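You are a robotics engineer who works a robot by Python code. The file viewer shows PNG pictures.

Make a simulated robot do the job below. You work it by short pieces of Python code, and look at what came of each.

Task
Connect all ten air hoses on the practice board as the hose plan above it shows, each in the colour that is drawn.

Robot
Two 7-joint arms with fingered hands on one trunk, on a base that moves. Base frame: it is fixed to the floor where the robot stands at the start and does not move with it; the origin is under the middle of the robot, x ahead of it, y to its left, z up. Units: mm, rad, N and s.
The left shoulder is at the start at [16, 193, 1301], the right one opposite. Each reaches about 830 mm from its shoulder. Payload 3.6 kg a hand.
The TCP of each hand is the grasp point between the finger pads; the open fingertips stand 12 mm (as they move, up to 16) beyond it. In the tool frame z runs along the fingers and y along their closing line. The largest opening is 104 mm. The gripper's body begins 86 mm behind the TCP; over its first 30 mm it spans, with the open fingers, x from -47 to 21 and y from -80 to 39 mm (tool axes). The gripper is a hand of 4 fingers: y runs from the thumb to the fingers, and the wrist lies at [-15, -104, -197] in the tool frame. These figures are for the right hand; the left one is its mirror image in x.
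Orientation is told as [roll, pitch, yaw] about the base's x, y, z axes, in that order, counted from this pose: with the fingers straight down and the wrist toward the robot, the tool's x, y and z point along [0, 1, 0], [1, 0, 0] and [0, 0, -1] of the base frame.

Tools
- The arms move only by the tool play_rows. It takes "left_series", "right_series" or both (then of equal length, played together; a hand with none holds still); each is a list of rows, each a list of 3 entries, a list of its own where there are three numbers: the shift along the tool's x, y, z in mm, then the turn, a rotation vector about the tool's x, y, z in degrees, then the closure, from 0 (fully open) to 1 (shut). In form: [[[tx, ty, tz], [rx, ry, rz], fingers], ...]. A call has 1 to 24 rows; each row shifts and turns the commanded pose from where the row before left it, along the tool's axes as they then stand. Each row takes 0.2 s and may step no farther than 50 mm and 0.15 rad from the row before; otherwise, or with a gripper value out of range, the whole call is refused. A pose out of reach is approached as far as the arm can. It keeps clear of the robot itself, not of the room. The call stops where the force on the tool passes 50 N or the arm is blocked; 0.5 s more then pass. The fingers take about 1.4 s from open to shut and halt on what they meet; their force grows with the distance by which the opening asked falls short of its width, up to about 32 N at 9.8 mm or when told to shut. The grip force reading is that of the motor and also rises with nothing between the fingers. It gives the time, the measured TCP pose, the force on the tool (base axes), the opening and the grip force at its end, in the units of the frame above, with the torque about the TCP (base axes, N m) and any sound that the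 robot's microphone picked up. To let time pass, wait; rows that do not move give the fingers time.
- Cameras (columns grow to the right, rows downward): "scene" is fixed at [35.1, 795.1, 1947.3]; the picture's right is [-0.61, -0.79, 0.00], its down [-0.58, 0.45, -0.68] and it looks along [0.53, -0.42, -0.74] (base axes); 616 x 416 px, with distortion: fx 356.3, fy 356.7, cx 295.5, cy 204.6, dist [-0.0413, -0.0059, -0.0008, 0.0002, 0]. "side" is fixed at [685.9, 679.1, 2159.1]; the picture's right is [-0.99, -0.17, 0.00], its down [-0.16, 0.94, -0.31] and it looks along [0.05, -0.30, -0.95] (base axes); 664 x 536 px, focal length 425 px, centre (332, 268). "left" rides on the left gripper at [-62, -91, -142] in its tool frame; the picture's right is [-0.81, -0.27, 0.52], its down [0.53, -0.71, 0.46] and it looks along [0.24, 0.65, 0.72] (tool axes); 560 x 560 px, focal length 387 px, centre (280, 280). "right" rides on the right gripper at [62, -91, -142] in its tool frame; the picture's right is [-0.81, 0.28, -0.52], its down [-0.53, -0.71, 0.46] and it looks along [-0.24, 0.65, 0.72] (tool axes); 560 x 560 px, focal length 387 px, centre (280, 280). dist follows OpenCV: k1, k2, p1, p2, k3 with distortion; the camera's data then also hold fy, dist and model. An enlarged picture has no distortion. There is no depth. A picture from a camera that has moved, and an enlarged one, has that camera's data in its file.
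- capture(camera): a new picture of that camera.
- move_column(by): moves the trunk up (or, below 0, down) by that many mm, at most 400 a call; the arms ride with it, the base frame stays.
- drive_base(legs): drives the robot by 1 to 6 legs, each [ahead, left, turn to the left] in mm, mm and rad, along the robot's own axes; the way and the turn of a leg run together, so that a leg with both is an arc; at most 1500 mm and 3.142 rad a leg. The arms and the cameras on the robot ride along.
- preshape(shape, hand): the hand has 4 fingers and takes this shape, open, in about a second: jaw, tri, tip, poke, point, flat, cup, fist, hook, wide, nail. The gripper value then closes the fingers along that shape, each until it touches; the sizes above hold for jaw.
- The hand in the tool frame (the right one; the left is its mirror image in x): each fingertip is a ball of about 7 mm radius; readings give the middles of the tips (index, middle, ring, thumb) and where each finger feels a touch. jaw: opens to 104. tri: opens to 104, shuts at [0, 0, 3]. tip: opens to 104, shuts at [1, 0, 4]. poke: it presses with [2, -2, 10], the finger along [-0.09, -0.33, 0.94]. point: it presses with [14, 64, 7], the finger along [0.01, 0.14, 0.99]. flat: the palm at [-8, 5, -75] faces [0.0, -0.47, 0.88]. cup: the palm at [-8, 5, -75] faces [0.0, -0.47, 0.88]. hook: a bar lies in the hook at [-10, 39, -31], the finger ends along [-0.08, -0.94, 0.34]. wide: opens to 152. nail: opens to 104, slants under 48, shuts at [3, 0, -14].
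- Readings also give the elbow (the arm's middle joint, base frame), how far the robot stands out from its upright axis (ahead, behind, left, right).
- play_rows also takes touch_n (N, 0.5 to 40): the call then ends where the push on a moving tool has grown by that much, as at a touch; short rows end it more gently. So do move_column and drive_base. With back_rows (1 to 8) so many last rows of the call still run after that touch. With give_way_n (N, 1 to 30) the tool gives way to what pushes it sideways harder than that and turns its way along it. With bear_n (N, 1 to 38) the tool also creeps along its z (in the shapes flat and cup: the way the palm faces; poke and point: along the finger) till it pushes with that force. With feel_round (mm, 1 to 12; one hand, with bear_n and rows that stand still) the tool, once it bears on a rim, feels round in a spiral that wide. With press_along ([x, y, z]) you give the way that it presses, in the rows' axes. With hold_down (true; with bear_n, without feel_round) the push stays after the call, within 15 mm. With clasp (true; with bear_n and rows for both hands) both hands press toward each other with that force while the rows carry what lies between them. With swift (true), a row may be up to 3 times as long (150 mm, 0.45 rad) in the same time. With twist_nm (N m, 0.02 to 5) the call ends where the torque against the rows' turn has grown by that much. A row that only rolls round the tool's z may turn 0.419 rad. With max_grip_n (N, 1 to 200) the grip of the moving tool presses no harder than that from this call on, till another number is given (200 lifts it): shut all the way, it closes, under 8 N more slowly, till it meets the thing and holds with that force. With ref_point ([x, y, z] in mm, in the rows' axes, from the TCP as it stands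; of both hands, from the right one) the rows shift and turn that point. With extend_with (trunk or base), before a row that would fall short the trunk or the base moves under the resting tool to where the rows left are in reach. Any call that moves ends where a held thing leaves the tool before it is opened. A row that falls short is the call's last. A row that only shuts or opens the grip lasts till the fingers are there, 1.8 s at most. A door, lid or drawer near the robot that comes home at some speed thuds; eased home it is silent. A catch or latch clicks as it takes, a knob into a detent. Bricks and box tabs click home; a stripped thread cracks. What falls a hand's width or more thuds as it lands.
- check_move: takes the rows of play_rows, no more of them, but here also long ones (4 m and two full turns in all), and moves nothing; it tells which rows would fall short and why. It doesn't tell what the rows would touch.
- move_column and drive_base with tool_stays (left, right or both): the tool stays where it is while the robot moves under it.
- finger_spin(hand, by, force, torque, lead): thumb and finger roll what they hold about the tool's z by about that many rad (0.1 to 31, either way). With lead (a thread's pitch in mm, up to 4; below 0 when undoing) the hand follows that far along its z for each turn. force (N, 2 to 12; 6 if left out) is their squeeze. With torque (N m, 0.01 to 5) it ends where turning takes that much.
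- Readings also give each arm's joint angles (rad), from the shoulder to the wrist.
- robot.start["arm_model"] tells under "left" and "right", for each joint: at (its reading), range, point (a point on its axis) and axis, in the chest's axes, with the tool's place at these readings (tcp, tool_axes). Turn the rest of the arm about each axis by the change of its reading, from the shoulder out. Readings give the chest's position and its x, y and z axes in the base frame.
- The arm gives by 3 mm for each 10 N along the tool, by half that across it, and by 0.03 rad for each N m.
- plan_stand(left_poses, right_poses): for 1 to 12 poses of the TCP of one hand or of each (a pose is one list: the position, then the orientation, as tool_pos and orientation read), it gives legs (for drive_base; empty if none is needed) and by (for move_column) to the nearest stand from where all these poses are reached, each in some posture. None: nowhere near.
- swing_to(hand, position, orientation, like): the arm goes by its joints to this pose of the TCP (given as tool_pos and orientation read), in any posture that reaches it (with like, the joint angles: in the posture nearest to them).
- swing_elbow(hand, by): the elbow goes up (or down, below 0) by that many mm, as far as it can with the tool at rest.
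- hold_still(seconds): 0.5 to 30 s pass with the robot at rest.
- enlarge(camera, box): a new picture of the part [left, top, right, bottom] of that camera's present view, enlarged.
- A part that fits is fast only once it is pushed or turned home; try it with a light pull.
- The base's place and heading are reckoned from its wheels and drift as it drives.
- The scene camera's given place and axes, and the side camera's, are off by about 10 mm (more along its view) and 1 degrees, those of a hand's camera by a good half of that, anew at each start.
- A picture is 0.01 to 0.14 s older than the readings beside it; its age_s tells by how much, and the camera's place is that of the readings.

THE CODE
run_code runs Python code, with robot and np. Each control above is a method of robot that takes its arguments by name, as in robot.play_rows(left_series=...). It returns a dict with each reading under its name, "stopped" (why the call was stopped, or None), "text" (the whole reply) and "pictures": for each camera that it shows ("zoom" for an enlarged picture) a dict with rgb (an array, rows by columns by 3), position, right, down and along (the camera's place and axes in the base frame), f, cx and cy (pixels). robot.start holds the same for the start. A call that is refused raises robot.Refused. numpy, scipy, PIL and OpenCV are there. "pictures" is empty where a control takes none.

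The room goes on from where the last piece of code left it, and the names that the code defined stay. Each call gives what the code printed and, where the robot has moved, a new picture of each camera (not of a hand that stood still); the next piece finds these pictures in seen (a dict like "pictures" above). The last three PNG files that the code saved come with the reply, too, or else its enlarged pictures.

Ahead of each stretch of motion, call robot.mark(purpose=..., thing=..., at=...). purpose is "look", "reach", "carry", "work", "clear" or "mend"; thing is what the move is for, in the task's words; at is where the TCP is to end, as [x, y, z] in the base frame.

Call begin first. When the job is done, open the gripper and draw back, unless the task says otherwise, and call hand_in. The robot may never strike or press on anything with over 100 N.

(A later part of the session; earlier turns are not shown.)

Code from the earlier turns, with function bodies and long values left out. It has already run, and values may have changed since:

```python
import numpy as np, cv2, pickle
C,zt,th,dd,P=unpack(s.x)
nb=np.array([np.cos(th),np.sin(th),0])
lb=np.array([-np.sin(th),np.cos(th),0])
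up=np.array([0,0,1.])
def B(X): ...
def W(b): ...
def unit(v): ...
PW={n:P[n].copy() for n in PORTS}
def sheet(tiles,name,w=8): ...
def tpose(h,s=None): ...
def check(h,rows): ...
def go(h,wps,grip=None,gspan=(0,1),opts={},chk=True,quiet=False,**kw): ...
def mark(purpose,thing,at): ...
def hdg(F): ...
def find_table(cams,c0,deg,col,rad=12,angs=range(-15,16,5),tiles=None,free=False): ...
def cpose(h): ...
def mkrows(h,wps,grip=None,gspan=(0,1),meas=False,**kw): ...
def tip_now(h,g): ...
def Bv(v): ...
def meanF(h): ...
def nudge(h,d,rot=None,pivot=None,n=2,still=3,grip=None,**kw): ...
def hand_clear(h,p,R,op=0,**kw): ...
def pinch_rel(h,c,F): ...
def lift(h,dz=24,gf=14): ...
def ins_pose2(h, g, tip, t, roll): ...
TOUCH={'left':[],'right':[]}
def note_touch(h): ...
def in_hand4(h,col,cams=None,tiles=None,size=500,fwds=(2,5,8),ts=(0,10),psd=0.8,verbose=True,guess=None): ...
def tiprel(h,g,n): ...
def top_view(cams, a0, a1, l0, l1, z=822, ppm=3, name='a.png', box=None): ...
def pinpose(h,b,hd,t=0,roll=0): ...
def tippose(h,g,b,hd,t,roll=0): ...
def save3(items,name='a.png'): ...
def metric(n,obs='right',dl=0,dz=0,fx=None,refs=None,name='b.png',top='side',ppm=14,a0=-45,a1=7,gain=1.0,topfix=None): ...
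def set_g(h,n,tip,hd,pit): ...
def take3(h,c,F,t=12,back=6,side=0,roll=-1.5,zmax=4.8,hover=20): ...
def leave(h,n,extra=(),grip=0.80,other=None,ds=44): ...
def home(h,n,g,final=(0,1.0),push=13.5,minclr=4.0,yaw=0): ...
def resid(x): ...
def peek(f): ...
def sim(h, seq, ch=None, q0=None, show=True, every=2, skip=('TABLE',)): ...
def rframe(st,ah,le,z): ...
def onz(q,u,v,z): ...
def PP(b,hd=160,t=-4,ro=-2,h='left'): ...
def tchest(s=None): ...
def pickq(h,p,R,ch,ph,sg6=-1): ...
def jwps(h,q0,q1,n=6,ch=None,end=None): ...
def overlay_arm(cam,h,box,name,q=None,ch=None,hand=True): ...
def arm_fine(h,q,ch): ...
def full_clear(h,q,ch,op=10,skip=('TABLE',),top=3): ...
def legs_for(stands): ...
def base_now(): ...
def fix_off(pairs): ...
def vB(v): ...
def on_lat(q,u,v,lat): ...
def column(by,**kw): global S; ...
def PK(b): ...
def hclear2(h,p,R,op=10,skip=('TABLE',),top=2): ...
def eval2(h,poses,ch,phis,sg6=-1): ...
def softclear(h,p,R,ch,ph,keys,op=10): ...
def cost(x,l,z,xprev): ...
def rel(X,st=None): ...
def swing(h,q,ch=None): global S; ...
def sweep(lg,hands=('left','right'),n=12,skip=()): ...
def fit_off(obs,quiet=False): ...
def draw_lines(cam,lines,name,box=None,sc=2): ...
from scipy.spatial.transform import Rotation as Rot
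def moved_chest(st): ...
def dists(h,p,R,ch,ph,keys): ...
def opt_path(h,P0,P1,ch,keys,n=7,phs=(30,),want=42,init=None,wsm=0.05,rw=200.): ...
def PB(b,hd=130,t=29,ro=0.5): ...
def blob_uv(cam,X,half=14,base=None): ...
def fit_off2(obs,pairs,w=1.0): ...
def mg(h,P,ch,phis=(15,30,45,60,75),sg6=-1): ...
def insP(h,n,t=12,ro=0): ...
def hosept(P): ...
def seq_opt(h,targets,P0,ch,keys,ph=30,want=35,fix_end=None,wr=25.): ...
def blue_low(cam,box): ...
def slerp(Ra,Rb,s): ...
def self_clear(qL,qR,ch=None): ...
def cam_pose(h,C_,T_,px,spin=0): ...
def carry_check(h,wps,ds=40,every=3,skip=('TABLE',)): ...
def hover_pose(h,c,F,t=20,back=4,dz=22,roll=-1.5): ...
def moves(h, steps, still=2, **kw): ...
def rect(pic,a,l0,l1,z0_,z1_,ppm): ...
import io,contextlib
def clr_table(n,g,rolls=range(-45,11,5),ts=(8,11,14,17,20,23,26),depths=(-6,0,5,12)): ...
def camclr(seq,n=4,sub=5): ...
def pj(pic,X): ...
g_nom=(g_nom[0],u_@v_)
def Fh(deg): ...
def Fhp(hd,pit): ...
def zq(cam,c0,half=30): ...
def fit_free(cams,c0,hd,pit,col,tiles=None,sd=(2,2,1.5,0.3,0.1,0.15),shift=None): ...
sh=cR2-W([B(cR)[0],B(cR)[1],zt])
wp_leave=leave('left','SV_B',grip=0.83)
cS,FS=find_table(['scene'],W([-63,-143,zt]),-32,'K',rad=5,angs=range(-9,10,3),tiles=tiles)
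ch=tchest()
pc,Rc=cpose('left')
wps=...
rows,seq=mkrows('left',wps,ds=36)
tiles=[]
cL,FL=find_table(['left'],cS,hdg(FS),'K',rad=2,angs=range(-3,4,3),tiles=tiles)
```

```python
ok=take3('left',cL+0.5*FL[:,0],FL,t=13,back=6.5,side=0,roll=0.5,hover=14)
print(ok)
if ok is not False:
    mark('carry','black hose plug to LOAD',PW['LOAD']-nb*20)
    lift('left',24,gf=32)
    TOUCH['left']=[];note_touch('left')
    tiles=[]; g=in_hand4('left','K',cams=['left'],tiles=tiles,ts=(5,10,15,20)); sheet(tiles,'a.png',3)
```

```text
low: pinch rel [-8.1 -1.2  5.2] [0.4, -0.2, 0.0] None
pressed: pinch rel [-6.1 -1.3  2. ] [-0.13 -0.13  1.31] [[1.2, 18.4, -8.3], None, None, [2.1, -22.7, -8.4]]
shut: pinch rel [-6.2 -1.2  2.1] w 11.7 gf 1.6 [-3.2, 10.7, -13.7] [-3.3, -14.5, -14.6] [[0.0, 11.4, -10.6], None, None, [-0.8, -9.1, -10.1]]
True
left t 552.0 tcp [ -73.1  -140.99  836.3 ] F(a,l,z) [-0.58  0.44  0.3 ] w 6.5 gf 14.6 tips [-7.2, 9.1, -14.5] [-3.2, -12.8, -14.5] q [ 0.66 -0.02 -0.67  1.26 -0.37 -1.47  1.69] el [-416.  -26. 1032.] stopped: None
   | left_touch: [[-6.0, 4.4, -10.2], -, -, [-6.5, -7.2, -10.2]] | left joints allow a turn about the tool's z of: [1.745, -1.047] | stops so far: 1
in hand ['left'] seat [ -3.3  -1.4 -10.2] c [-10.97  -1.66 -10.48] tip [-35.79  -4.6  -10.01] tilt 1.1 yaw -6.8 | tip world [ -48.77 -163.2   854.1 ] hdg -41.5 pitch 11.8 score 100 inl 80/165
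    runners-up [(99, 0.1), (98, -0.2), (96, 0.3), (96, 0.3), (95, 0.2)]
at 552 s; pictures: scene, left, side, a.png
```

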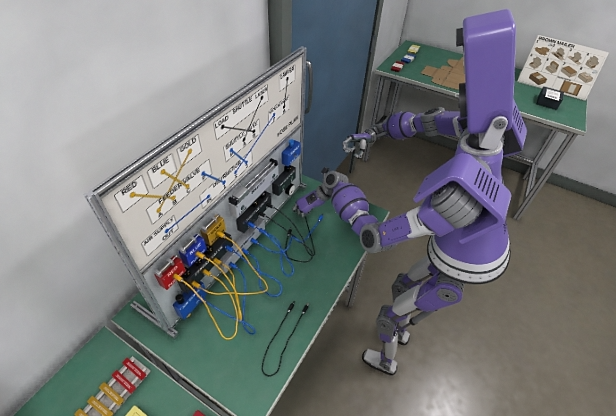

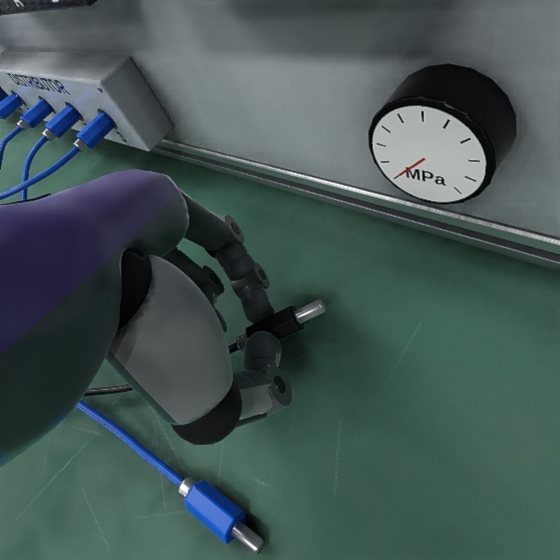

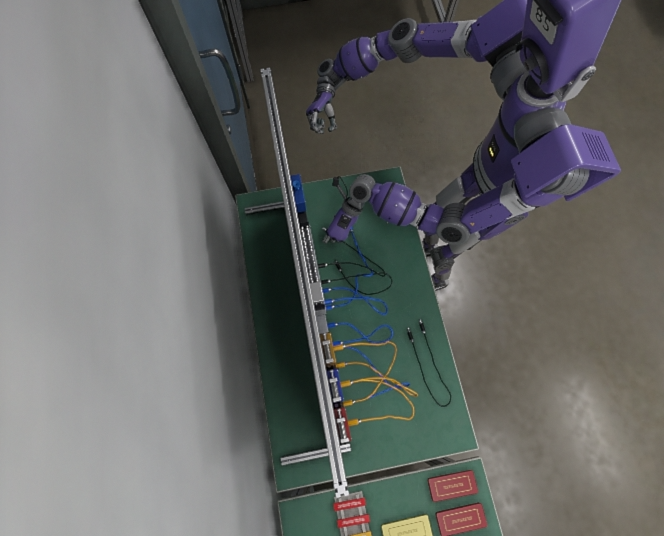

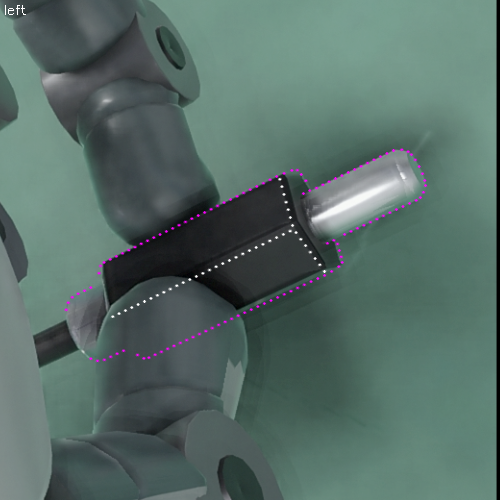

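```python
def gmake(c,tilt,yaw=0):
    x=np.array([-np.cos(np.radians(tilt))*np.cos(np.radians(yaw)),np.cos(np.radians(tilt))*np.sin(np.radians(yaw)),np.sin(np.radians(tilt))])
    y=np.array([0,1.,0]); y=unit(y-x*(x@y)); return (np.array(c,float),np.column_stack([x,y,np.cross(x,y)]))
print(np.round(gmake([0,0,0],11)[1],2),np.round(g_nom[1],2))
g=gmake([-10,-1.4,-9.5],9)
wps=[tippose('left',g,[-72,-152,925],-36,14,5),tippose('left',g,[-90,-85,1025],-32,18,18),tippose('left',g,[-85,35,1085],-17,19,28),tippose('left',g,[-50,130,1084],-3,17,28),ins_pose2('left',g,PW['LOAD']-nb*15,16,28)]
_=carry_check('left',wps,every=1)
```

```text
[[-0.98  0.   -0.19]
 [ 0.    1.    0.  ]
 [ 0.19  0.   -0.98]] [[-0.98  0.01 -0.19]
 [-0.01  1.    0.09]
 [ 0.19  0.09 -0.98]]
   0 [ -79. -138.  855.] [ 0.65  0.   -0.66  1.36 -0.34 -1.53  1.65] e 0.0 [(66.2, 'VV', 'palm')] el [-420.  -17. 1029.]
   1 [ -91. -134.  891.] [ 0.63  0.03 -0.63  1.54 -0.3  -1.65  1.58] e 0.0 [(65.4, 'VV', 'iPIP')] el [-424.   -7. 1026.]
   2 [-101. -124.  925.] [ 0.63  0.06 -0.57  1.68 -0.24 -1.75  1.52] e 0.0 [(65.5, 'VV', 'iPIP')] el [-424.    3. 1026.]
   3 [-108. -104.  957.] [ 0.63  0.09 -0.48  1.8  -0.15 -1.85  1.48] e 0.0 [(70.3, 'plugSV_B', 'iPIP')] el [-422.   13. 1028.]
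   4 [-114.  -84.  989.] [ 0.65  0.11 -0.38  1.89 -0.07 -1.95  1.44] e 0.0 [(65.7, 'plugSV_B', 'iPIP')] el [-417.   21. 1032.]
   5 [-108.  -62. 1020.] [ 0.67  0.12 -0.27  1.94 -0.01 -1.99  1.42] e 11.5 [(68.3, 'plugSV_B', 'iPIP')] el [-409.   29. 1037.]
   6 [ -96.  -33. 1046.] [ 0.71  0.2  -0.21  1.96  0.12 -1.99  1.49] e 25.9 [(68.0, 'SHUT', 'iPIP')] el [-400.   56. 1048.]
   7 [-105.    0. 1059.] [ 0.81  0.51 -0.35  1.95  0.52 -1.99  1.83] e 16.0 [(81.2, 'SHUT', 'iPIP')] el [-394.  142. 1090.]
   8 [-113.   40. 1068.] [ 0.88  0.67 -0.4   1.92  0.72 -1.99  1.97] e 1.0 [(93.8, 'SHUT', 'iPIP')] el [-398.  185. 1123.]
   9 [-101.   76. 1070.] [ 0.9   0.7  -0.37  1.83  0.72 -1.98  1.97] e 0.0 [(87.4, 'SHUT', 'iPIP')] el [-400.  193. 1130.]
   10 [ -87.  110. 1069.] [ 0.93  0.72 -0.36  1.73  0.7  -1.96  1.96] e 0.0 [(77.7, 'SHUT', 'iPIP')] el [-397.  197. 1139.]
   11 [ -59.  130. 1066.] [ 1.01  0.69 -0.39  1.56  0.66 -1.92  1.93] e 0.0 [(52.0, 'SHUT', 'i')] el [-380.  190. 1149.]
   12 [ -47.  134. 1064.] [ 1.04  0.67 -0.41  1.48  0.64 -1.9   1.92] e 0.0 [(39.4, 'SHUT', 'th')] el [-372.  184. 1154.]
at 552 s; pictures: none, as the robot has not moved
```

```python
def q6(wps,ds=40):
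    with contextlib.redirect_stdout(io.StringIO()) as f_:
        rows,seq,qs=carry_check('left',wps,ds=ds,every=1)
    txt=f_.getvalue(); import re
    es=[float(x) for x in re.findall(r' e ([0-9.]+)',txt)]; cl=[float(x) for x in re.findall(r'\[\((-?[0-9.]+),',txt)]
    return round(min(q[5] for q in qs),2),max(es),min(cl),len(rows),txt
for hd1,hd2,ro1,ro2,t1,a1,a2 in [(-50,-30,25,36,20,-70,-60),(-55,-40,20,32,22,-75,-65),(-60,-45,15,28,22,-80,-70),(-45,-25,30,40,18,-65,-55),(-60,-45,25,35,18,-80,-70)]:
    wps=[tippose('left',g,[-66,-156,920],(hd1-35)/2,15,ro1*0.35),tippose('left',g,[a1,-95,1020],hd1,t1,ro1),tippose('left',g,[a2,25,1080],hd2,t1,ro2),tippose('left',g,[-40,122,1083],-8,17,32),ins_pose2('left',g,PW['LOAD']-nb*15,16,30)]
    print(hd1,hd2,ro1,ro2,t1,q6(wps)[:4])
```

```text
-50 -30 25 36 20 (np.float64(-1.99), 2.7, 39.4, 13)
-55 -40 20 32 22 (np.float64(-1.99), 2.0, 39.4, 15)
-60 -45 15 28 22 (np.float64(-1.99), 1.0, 39.4, 15)
-45 -25 30 40 18 (np.float64(-1.99), 5.1, 38.5, 13)
-60 -45 25 35 18 (np.float64(-1.99), 1.5, 39.4, 16)
at 552 s; pictures: none, as the robot has not moved
```

```python
cands={}
for key,(hd1,hd2,ro1,ro2,t1,a1,a2) in enumerate([(-40,-25,25,36,24,-62,-55),(-45,-30,25,36,22,-65,-58),(-50,-35,22,34,22,-70,-62),(-55,-40,20,32,22,-75,-65),(-38,-22,30,38,28,-60,-52)]):
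    wps=[tippose('left',g,[-62,-156,920],(hd1-35)/2,16,ro1*0.35),tippose('left',g,[a1,-95,1020],hd1,t1,ro1),tippose('left',g,[a2,25,1080],hd2,t1,ro2),tippose('left',g,[-38,122,1083],-8,17,32),ins_pose2('left',g,PW['LOAD']-nb*15,16,30)]
    rows,seq=mkrows('left',wps,ds=36)
    cands[key]=wps
    print(key,q6(wps,36)[:4],check('left',rows)[1][:150].replace('\n',' | '))
```

```text
0 (np.float64(-1.99), 4.8, 39.4, 14) every row is in reach | left fingertips at the last pose, as now bent (base frame): [[655.0, 416.0, 1072.0], [628.0, 412.0, 1109.0], [612.0, 405.0, 1113
1 (np.float64(-1.99), 2.8, 39.4, 14) every row is in reach | left fingertips at the last pose, as now bent (base frame): [[656.0, 415.0, 1072.0], [628.0, 412.0, 1109.0], [612.0, 405.0, 1113
2 (np.float64(-1.99), 2.6, 39.4, 15) every row is in reach | left fingertips at the last pose, as now bent (base frame): [[656.0, 416.0, 1071.0], [628.0, 412.0, 1109.0], [612.0, 405.0, 1113
3 (np.float64(-1.99), 1.6, 39.4, 15) every row is in reach | left fingertips at the last pose, as now bent (base frame): [[656.0, 416.0, 1072.0], [628.0, 412.0, 1109.0], [612.0, 405.0, 1113
4 (np.float64(-1.99), 3.7, 39.4, 14) every row is in reach | left fingertips at the last pose, as now bent (base frame): [[656.0, 416.0, 1072.0], [628.0, 412.0, 1109.0], [612.0, 405.0, 1114
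at 552 s; pictures: scene, side
```

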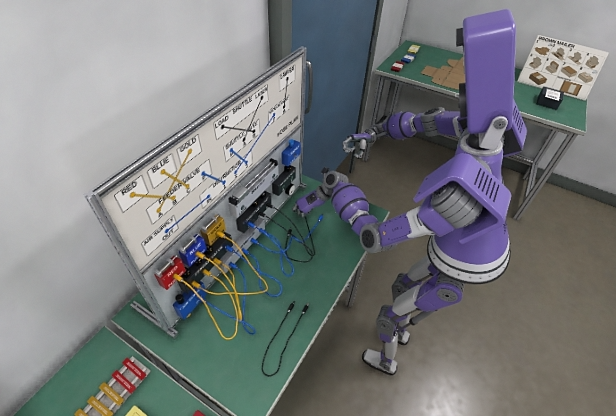

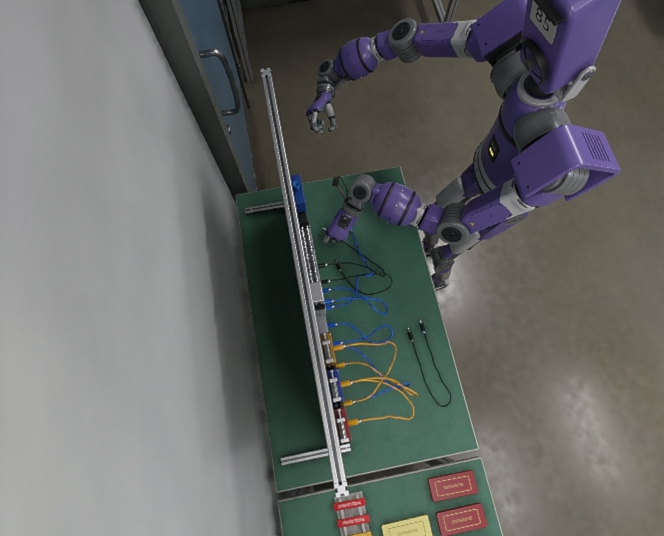

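```python
wps=cands[1]
mark('carry','black hose plug to LOAD',wps[-1][0])
go('left',wps,ds=30)
metric('LOAD',obs='right',refs=['LOAD','LASER'],name='b.png',ppm=18,gain=1.5)
save3([('scene',W([-120,0,920]),170),('right',W([-120,0,920]),170)],'a.png')
```

```text
left t 555.7 tcp [ -46.55  136.01 1061.4 ] F(a,l,z) [0.07 0.19 0.2 ] w 5.5 gf 14.5 tips [-6.1, 8.3, -14.2] [-4.2, -12.6, -14.7] q [ 1.06  0.72 -0.46  1.48  0.73 -1.85  1.95] el [-378.  193. 1162.] stopped: None
   | left_touch: [[-5.0, 3.9, -10.1], -, -, [-6.2, -6.6, -9.8]] | left joints allow a turn about the tool's z of: [3.142, -1.222] | stops so far: 1
   rows 16 err [-0.7  2.7 -3. ] [ 0.15  0.02 -0.18]
ring fix right [('LOAD', 67), ('LASER', 84)] [ 2.3   0.03 -2.4 ]
at 556 s; pictures: scene, left, side, b.png, a.png
```

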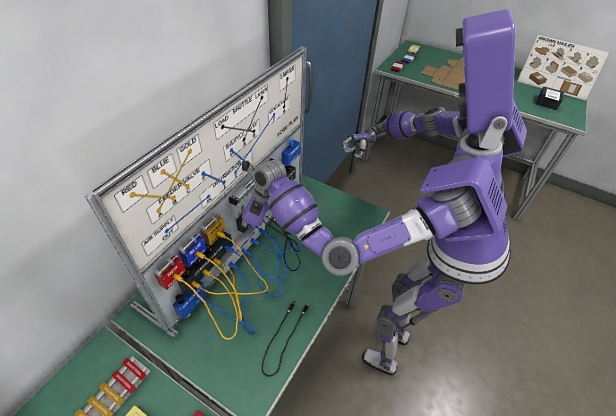

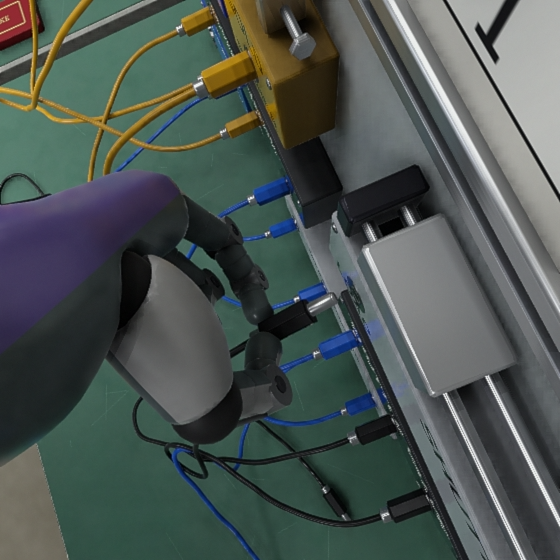

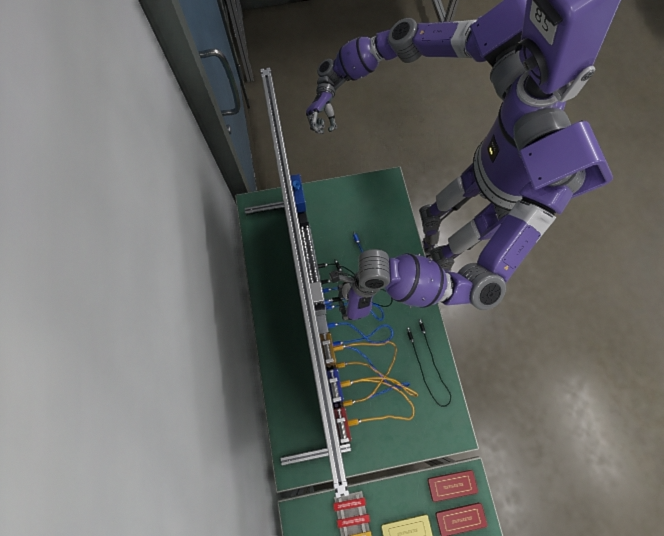

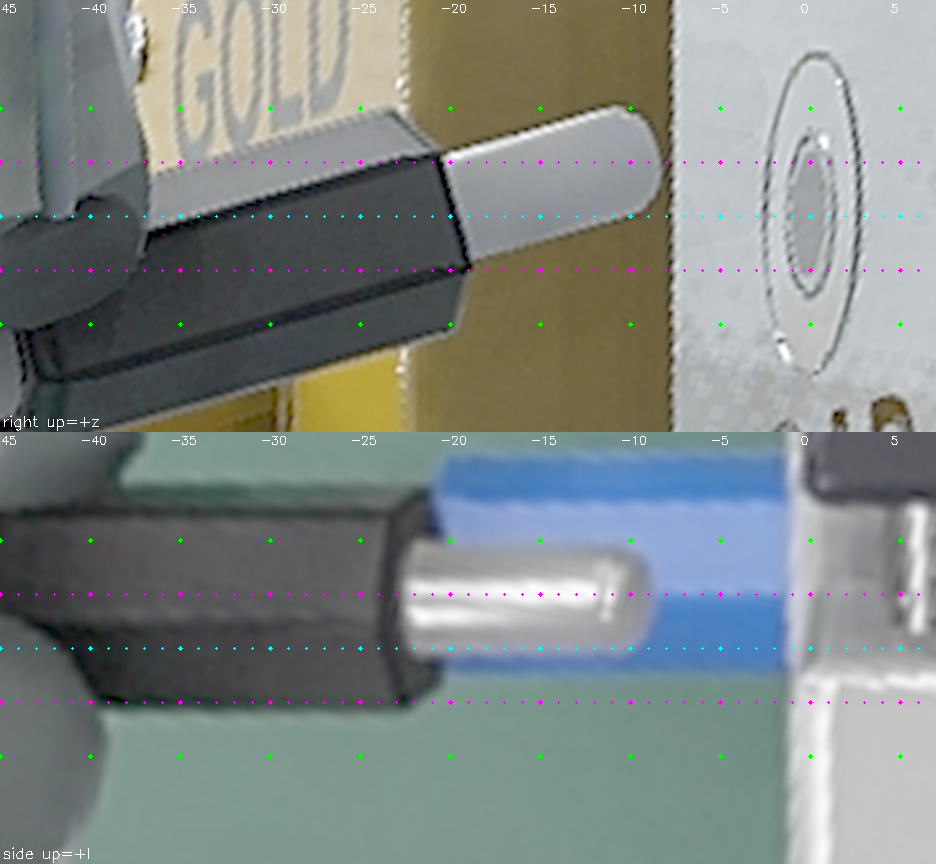

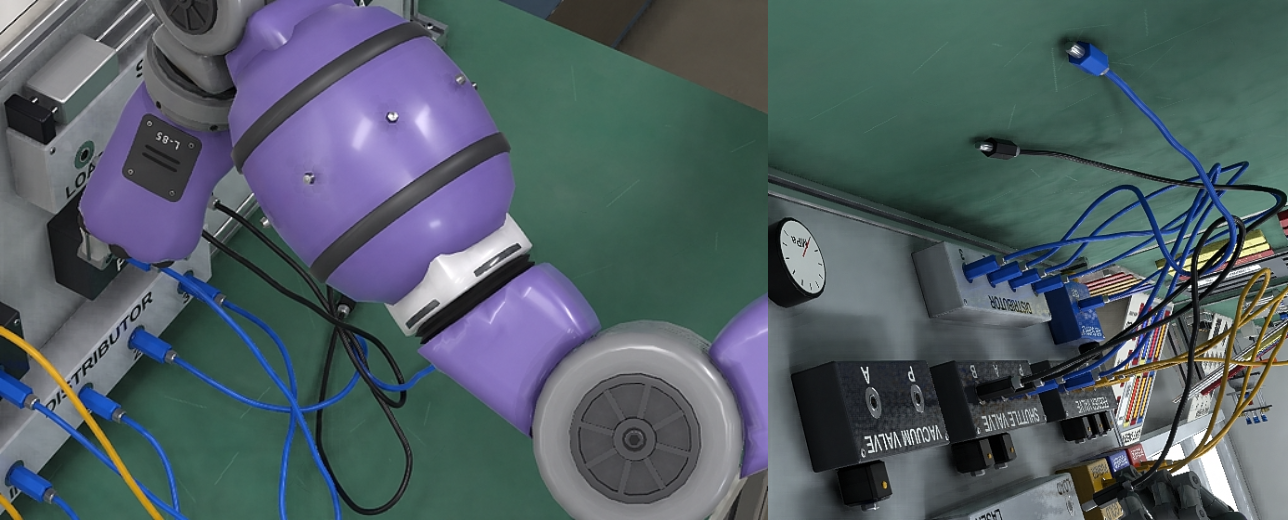

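```python
g=set_g('left','LOAD',[-8.8,2.7,3.3],-0.5,16)
p,R=tpose('left'); tp=tip_now('left',g); print((R.T@(tp-p)).round(1))
def clr_after(d,pitch,yaw=0,g_=None):
    p,R=tpose('left'); tp=tip_now('left',g_ or g)
    Q=Rot.from_rotvec(up*np.radians(yaw)).as_matrix()@Rot.from_rotvec(lb*np.radians(pitch)).as_matrix()
    return hand_clear('left',tp+Bv(np.array(d,float))+Q@(p-tp),Q@R,top=2)
for pd in (5,6,7,8,9): print(pd,clr_after([7,-2.7,-3.5],pd),clr_after([13,-2.7,-3.0],pd))
```

```text
[-41.9  -4.4  -9.3]
5 [(20.7, 'PANEL', 'cam'), (32.1, 'SHUT', 'th')] [(14.7, 'PANEL', 'cam'), (26.1, 'SHUT', 'th')]
6 [(17.6, 'PANEL', 'cam'), (32.1, 'SHUT', 'th')] [(11.6, 'PANEL', 'cam'), (26.1, 'SHUT', 'th')]
7 [(14.6, 'PANEL', 'cam'), (31.4, 'SHUT', 'thb')] [(8.6, 'PANEL', 'cam'), (25.9, 'SHUT', 'thb')]
8 [(11.5, 'PANEL', 'cam'), (30.6, 'SHUT', 'thb')] [(5.5, 'PANEL', 'cam'), (25.1, 'SHUT', 'thb')]
9 [(8.4, 'PANEL', 'cam'), (29.7, 'SHUT', 'thb')] [(2.4, 'PANEL', 'cam'), (24.3, 'SHUT', 'thb')]
at 556 s; pictures: none, as the robot has not moved
```

```python
TOUCH['left']=[];note_touch('left')
tiles=[]; g2=in_hand4('left','K',cams=['left'],tiles=tiles,ts=(-5,0,5),fwds=(5,8,11)); 
q=zq('left',tip_now('left',g)-nb*22,34); 
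sheet(tiles,'a.png',3)
metric('LOAD',obs='right',refs=['LOAD','LASER'],name='b.png',ppm=13,gain=1.5,a0=-65)
```

```text
in hand ['left'] seat [-3.3  -1.35 -9.95] c [-17.01  -3.47  -9.04] tip [-41.93  -5.36  -8.75] tilt 0.7 yaw -4.3 | tip world [  -8.65  141.18 1081.41] hdg 3.7 pitch 15.5 score 120 inl 99/169
    runners-up [(120, 0.1), (119, 0.0), (119, 0.0), (119, -0.0), (116, 0.1)]
ring fix right [('LASER', 84)] [ 2.04 -0.47 -2.5 ]
at 556 s; pictures: a.png, b.png
```

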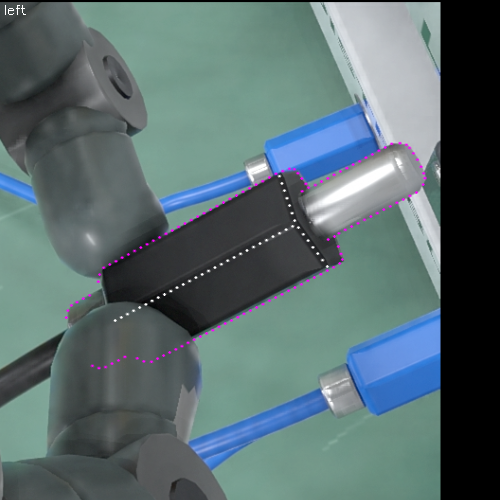

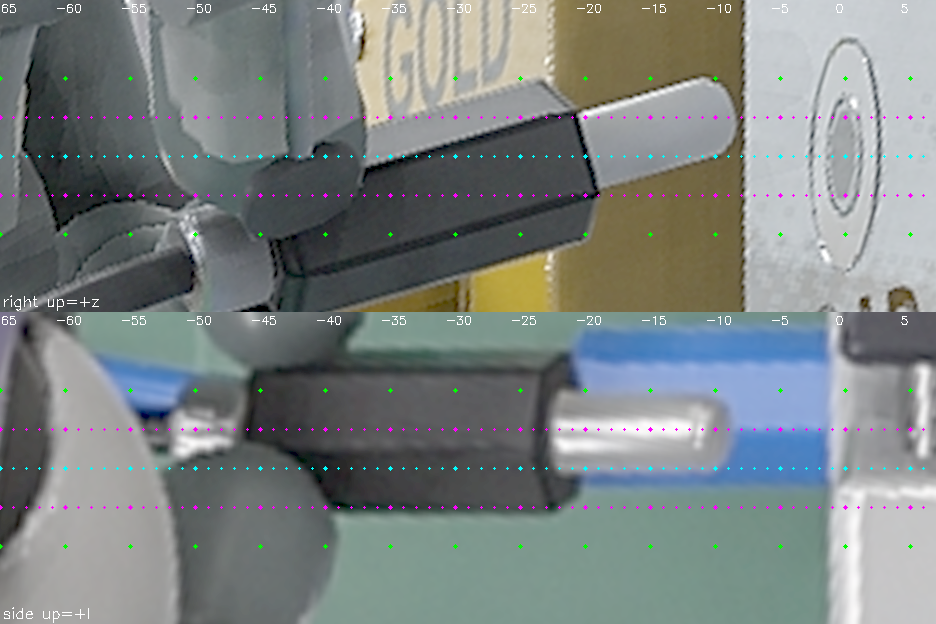

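```python
mark('work','black hose plug into LOAD',tpose('left')[0]+nb*22+up*5)
nudge('left',[6.5,-2.5,-3.3],rot=[0,8,0],pivot=tip_now('left',g),n=3,still=2,max_grip_n=26)
metric('LOAD',obs='right',refs=['LOAD','LASER'],name='b.png',ppm=16,gain=1.5,a0=-52)
print(hand_clear('left',*tpose('left'),top=3))
```

```text
moved [ 3.83 -3.96  3.1 ] F [ 0.02 -0.41  0.13] gf 11.8 w 5.8 tips [-4.5, 8.6, -13.7] [-4.2, -12.6, -14.7]  []
ring fix right [('LASER', 84)] [ 2.16 -0.5  -2.63]
[(13.2, 'PANEL', 'cam'), (32.0, 'SHUT', 'thb'), (51.0, 'GOLD', 'palm')]
at 557 s; pictures: scene, left, side, b.png
```

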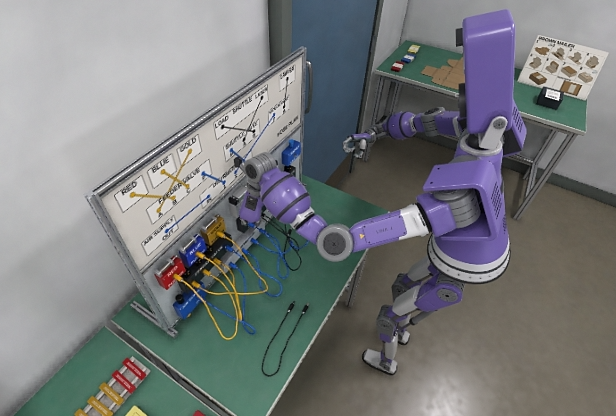

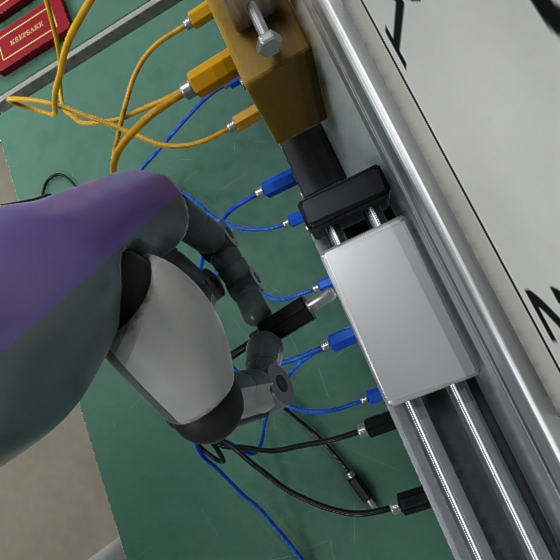

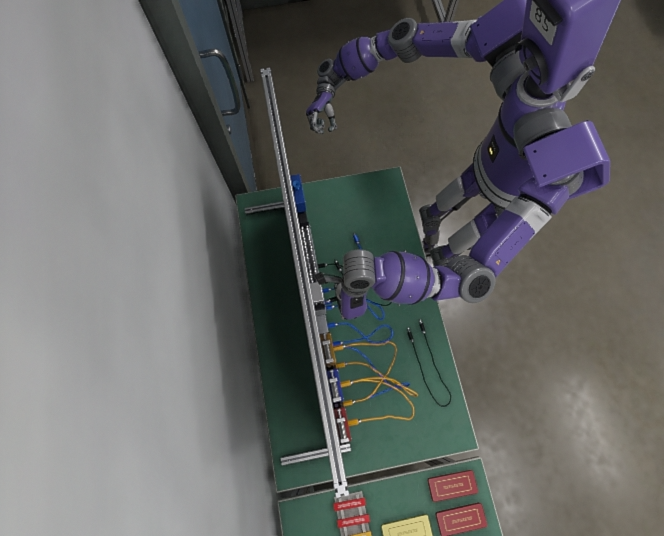

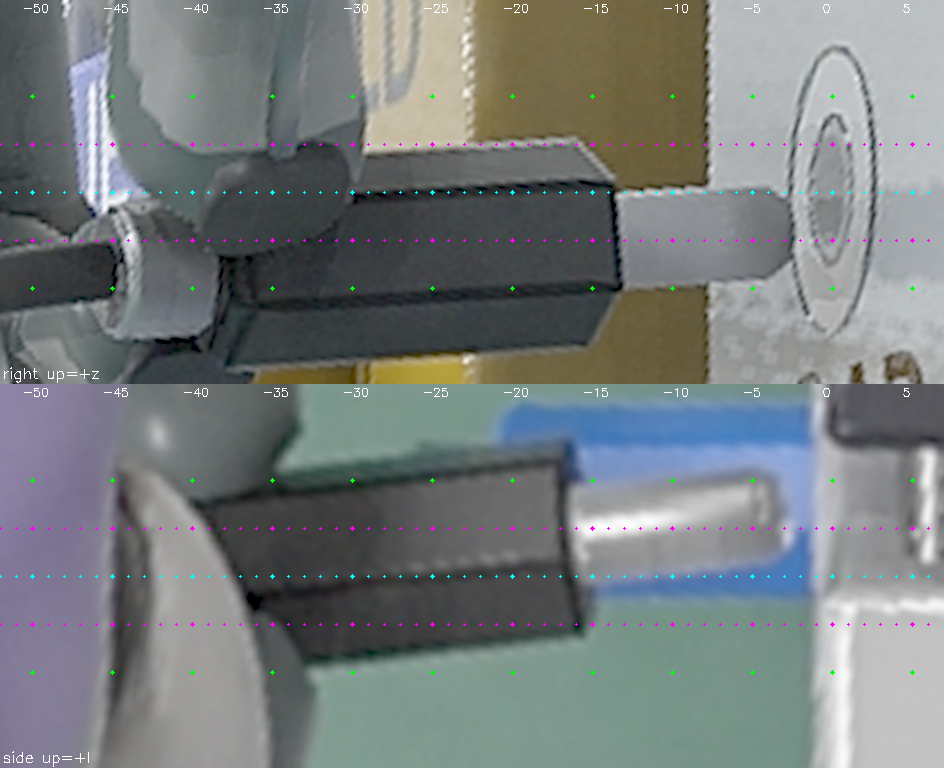

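```python
g=set_g('left','LOAD',[-2.2,2.7,-2.4],6,2.5)
nudge('left',[0.3,-2.7,2.4],rot=[0,0,-5],pivot=tip_now('left',g),n=2,still=2,max_grip_n=26)
metric('LOAD',obs='right',refs=['LASER'],name='b.png',ppm=16,gain=1.5,a0=-52)
print(hand_clear('left',*tpose('left'),top=3))
```

```text
moved [-0.32  0.55  2.6 ] F [ 0.15 -0.41 -0.41] gf 11.8 w 5.8 tips [-4.5, 8.6, -13.7] [-4.2, -12.6, -14.7]  []
ring fix right [('LASER', 83)] [ 2.14 -0.5  -2.56]
[(15.4, 'PANEL', 'cam'), (31.2, 'SHUT', 'palm'), (47.3, 'GOLD', 'palm')]
at 558 s; pictures: scene, left, side, b.png
```

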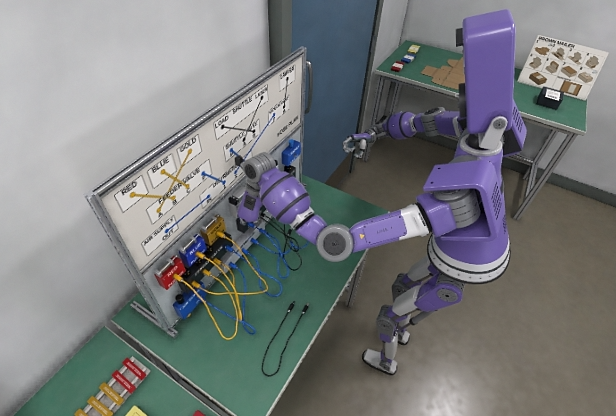

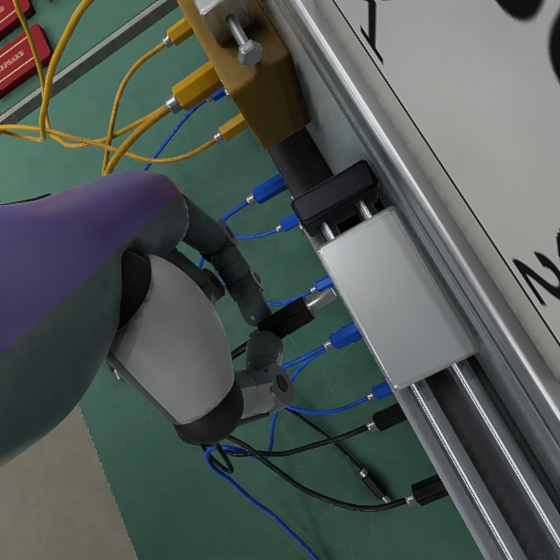

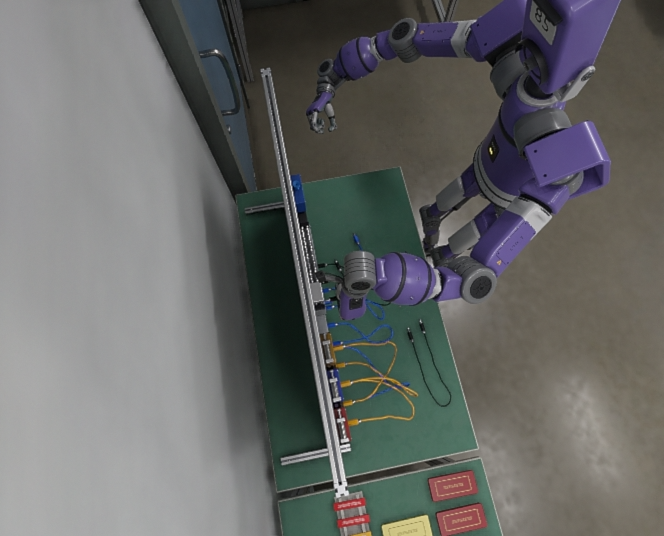

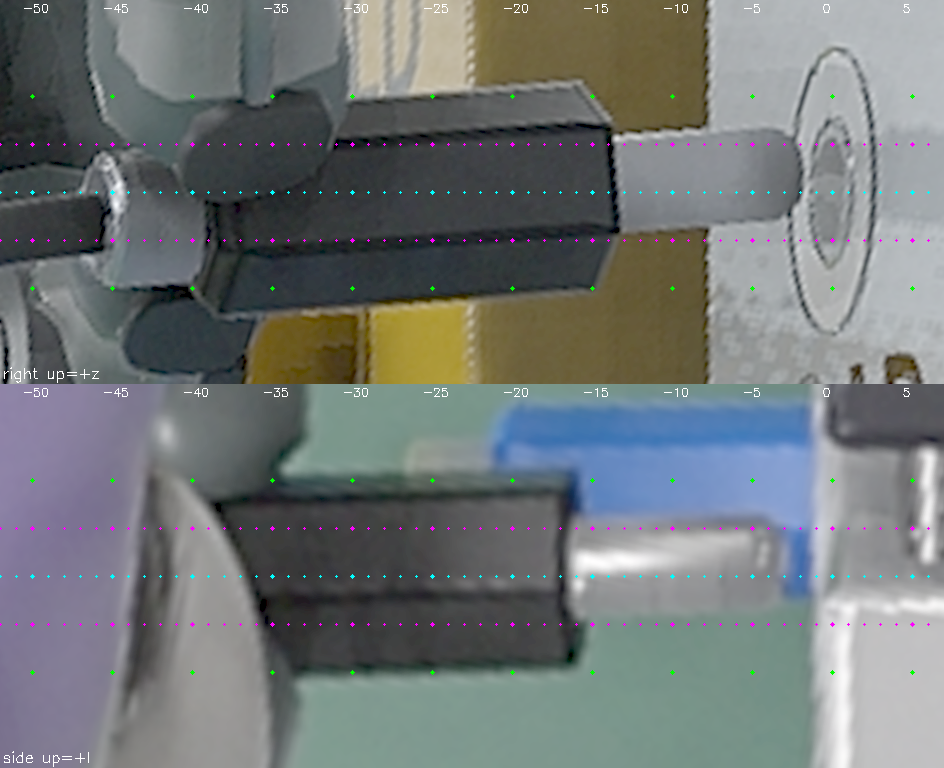

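```python
g=set_g('left','LOAD',[-2.5,0.3,1.05],1.5,4)
moves('left',[[0.8,-0.3,-1.0],[2.4,0,0.1],[2.4,0,0.2],[2.0,0.1,0.5]],still=2,touch_n=8,max_grip_n=28)
t_=tiprel('left',g,'LOAD'); F_=meanF('left'); print(t_,F_,hand_clear('left',*tpose('left'),top=3))
metric('LOAD',obs='right',refs=['LASER'],name='b.png',ppm=16,gain=1.5,a0=-52)
```

```text
moved [5.2 0.3 0.1] F [-1.8  0.2 -0.5] w 5.9 gf 15.6 None []
[2.67 0.76 1.11] [-1.83  0.24 -0.46] [(10.1, 'PANEL', 'cam'), (26.4, 'SHUT', 'palm'), (43.3, 'GOLD', 'iMCP')]
ring fix right [('LASER', 84)] [ 2.29 -0.58 -2.39]
at 560 s; pictures: scene, left, side, b.png
```

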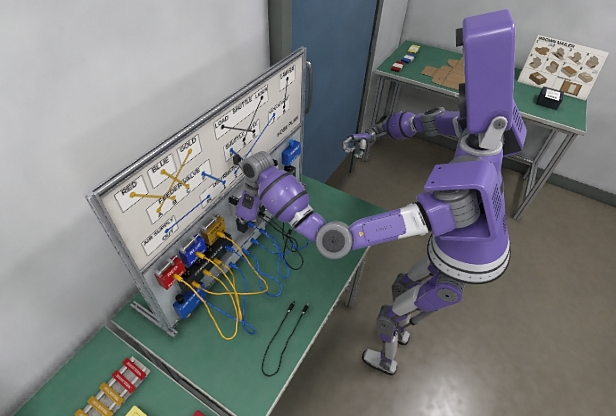

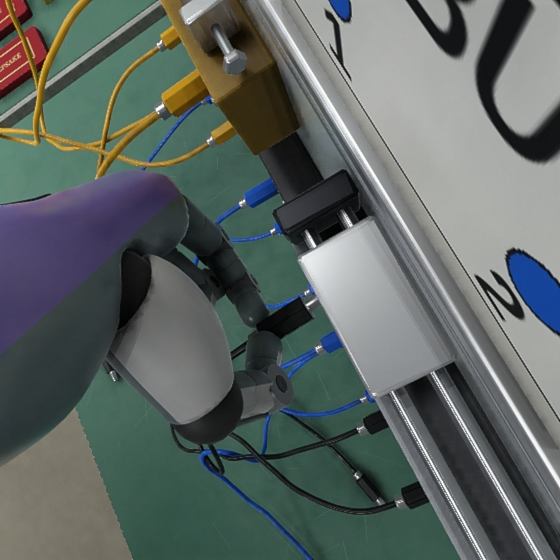

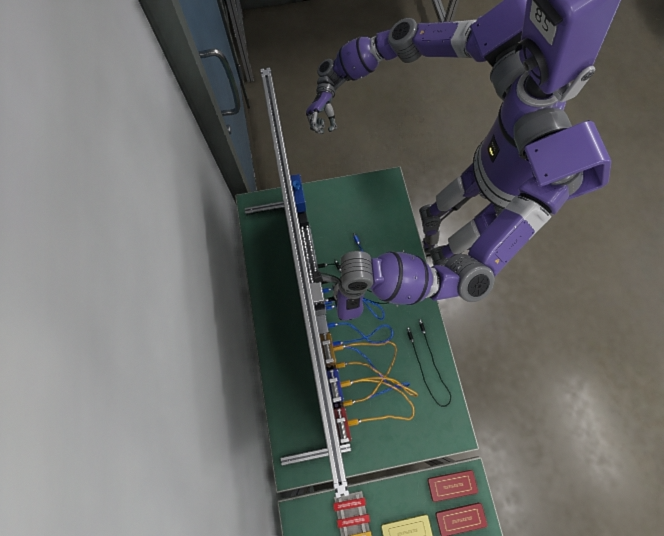

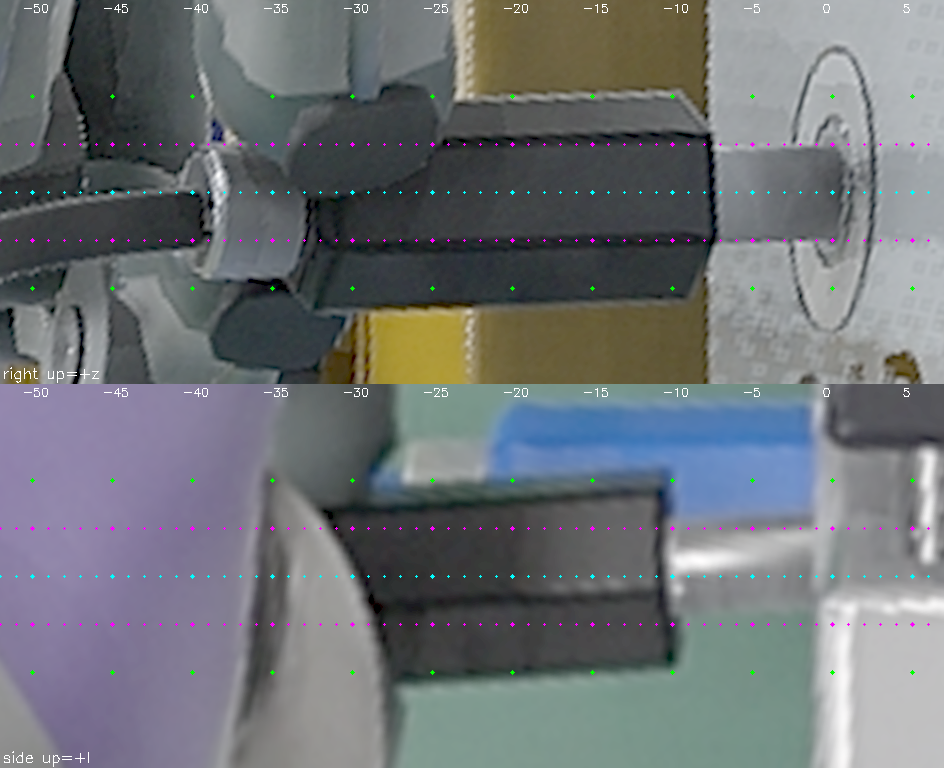

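```python
g=set_g('left','LOAD',[3.5,0,0],3.5,2)
print(home('left','LOAD',g,final=(1.2,0.8),push=17,minclr=5))
metric('LOAD',obs='right',refs=['LASER'],name='b.png',ppm=16,gain=1.5,a0=-52)
```

```text
lean -3.0 [(6.2, 'PANEL', 'cam')]
moved [14.22  2.63  1.8 ] F [-19.24  -0.46   0.5 ] gf 31.8 w 4.6 tips [-3.2, 8.9, -13.2] [-1.5, -10.7, -14.9]  ['heard: snap']
by pose [17.09  2.86  3.82] [(4.9, 'PANEL', 'cam'), (14.7, 'SHUT', 'i'), (33.3, 'GOLD', 'iMCP')]
True
ring fix right [('LASER', 84)] [ 1.04 -0.01 -3.1 ]
at 561 s; pictures: scene, left, side, b.png
```

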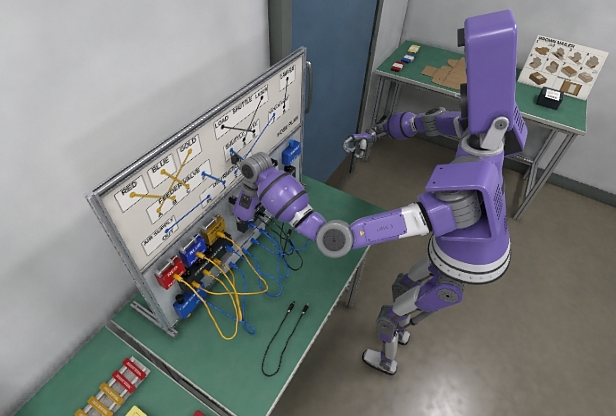

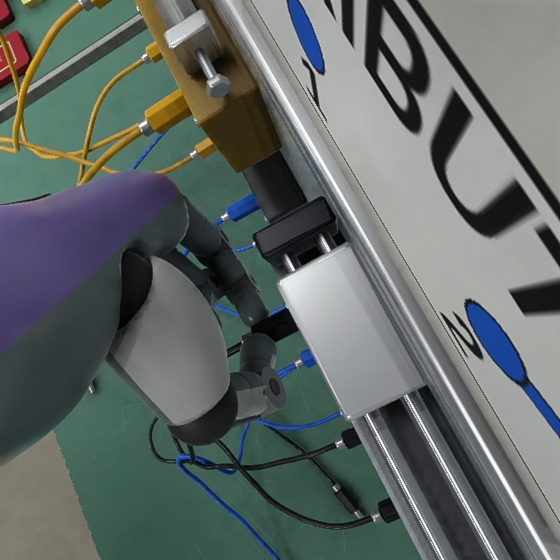

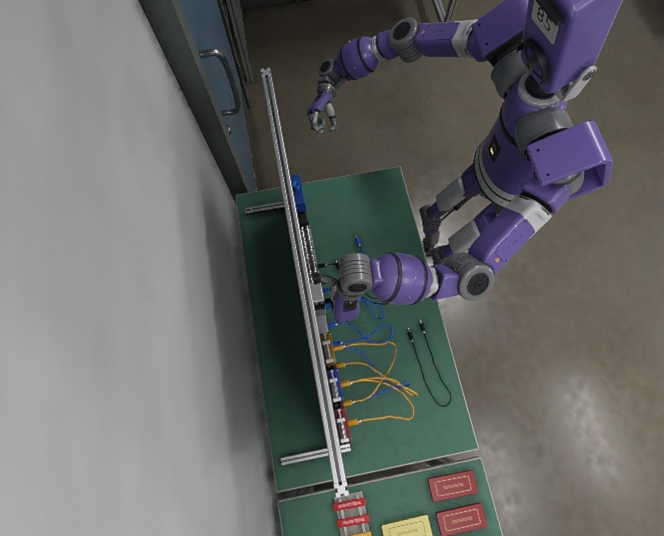

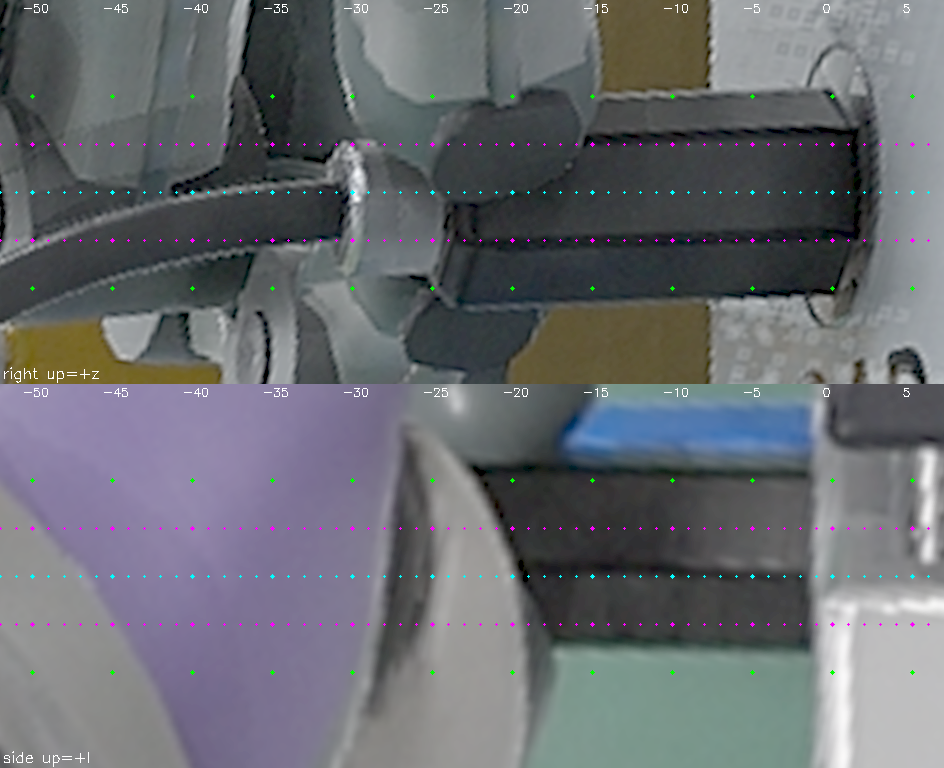

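```python
wp_leave=leave('left','LOAD')
print([B(p).round(0) for p,R in wp_leave], B(tpose('left')[0]).round(0))
tiles=[]
try: cS,FS=find_table(['side'],W([-72,-28,zt]),-68,'K',rad=12,angs=range(-15,16,5),tiles=tiles)
except Exception as e: print(e)
cB,FB=find_table(['side'],W([-135,-135,zt]),-80,'B',rad=14,angs=range(-15,16,5),tiles=tiles)
sheet(tiles,'b.png',4)
save3([('left',W([-130,10,900]),110),('right',W([-110,-10,900]),130)],'a.png')
top_view(['side'],-300,10,-260,200,z=825,ppm=2.2,name='c.png')
```

```text
moved [-0.91 -0.4  -0.8 ] F [5.79 0.72 1.06] gf 32.2 w 4.5 tips [-4.3, 9.5, -14.0] [-3.4, -12.4, -14.7]  []
[array([ -51.,  133., 1071.]), array([ -80.,  125., 1107.])] [ -25.  134. 1067.]
plug [-73.69 -29.05 825.47] hdg -62.3 pitch -0.0 roll -6 score 0.44 inl 22/125
plug [-132.31 -125.41  825.47] hdg -92.6 pitch 0.0 roll -0 score 0.00 inl 4/117
at 564 s; pictures: scene, left, side, b.png, a.png, c.png
```

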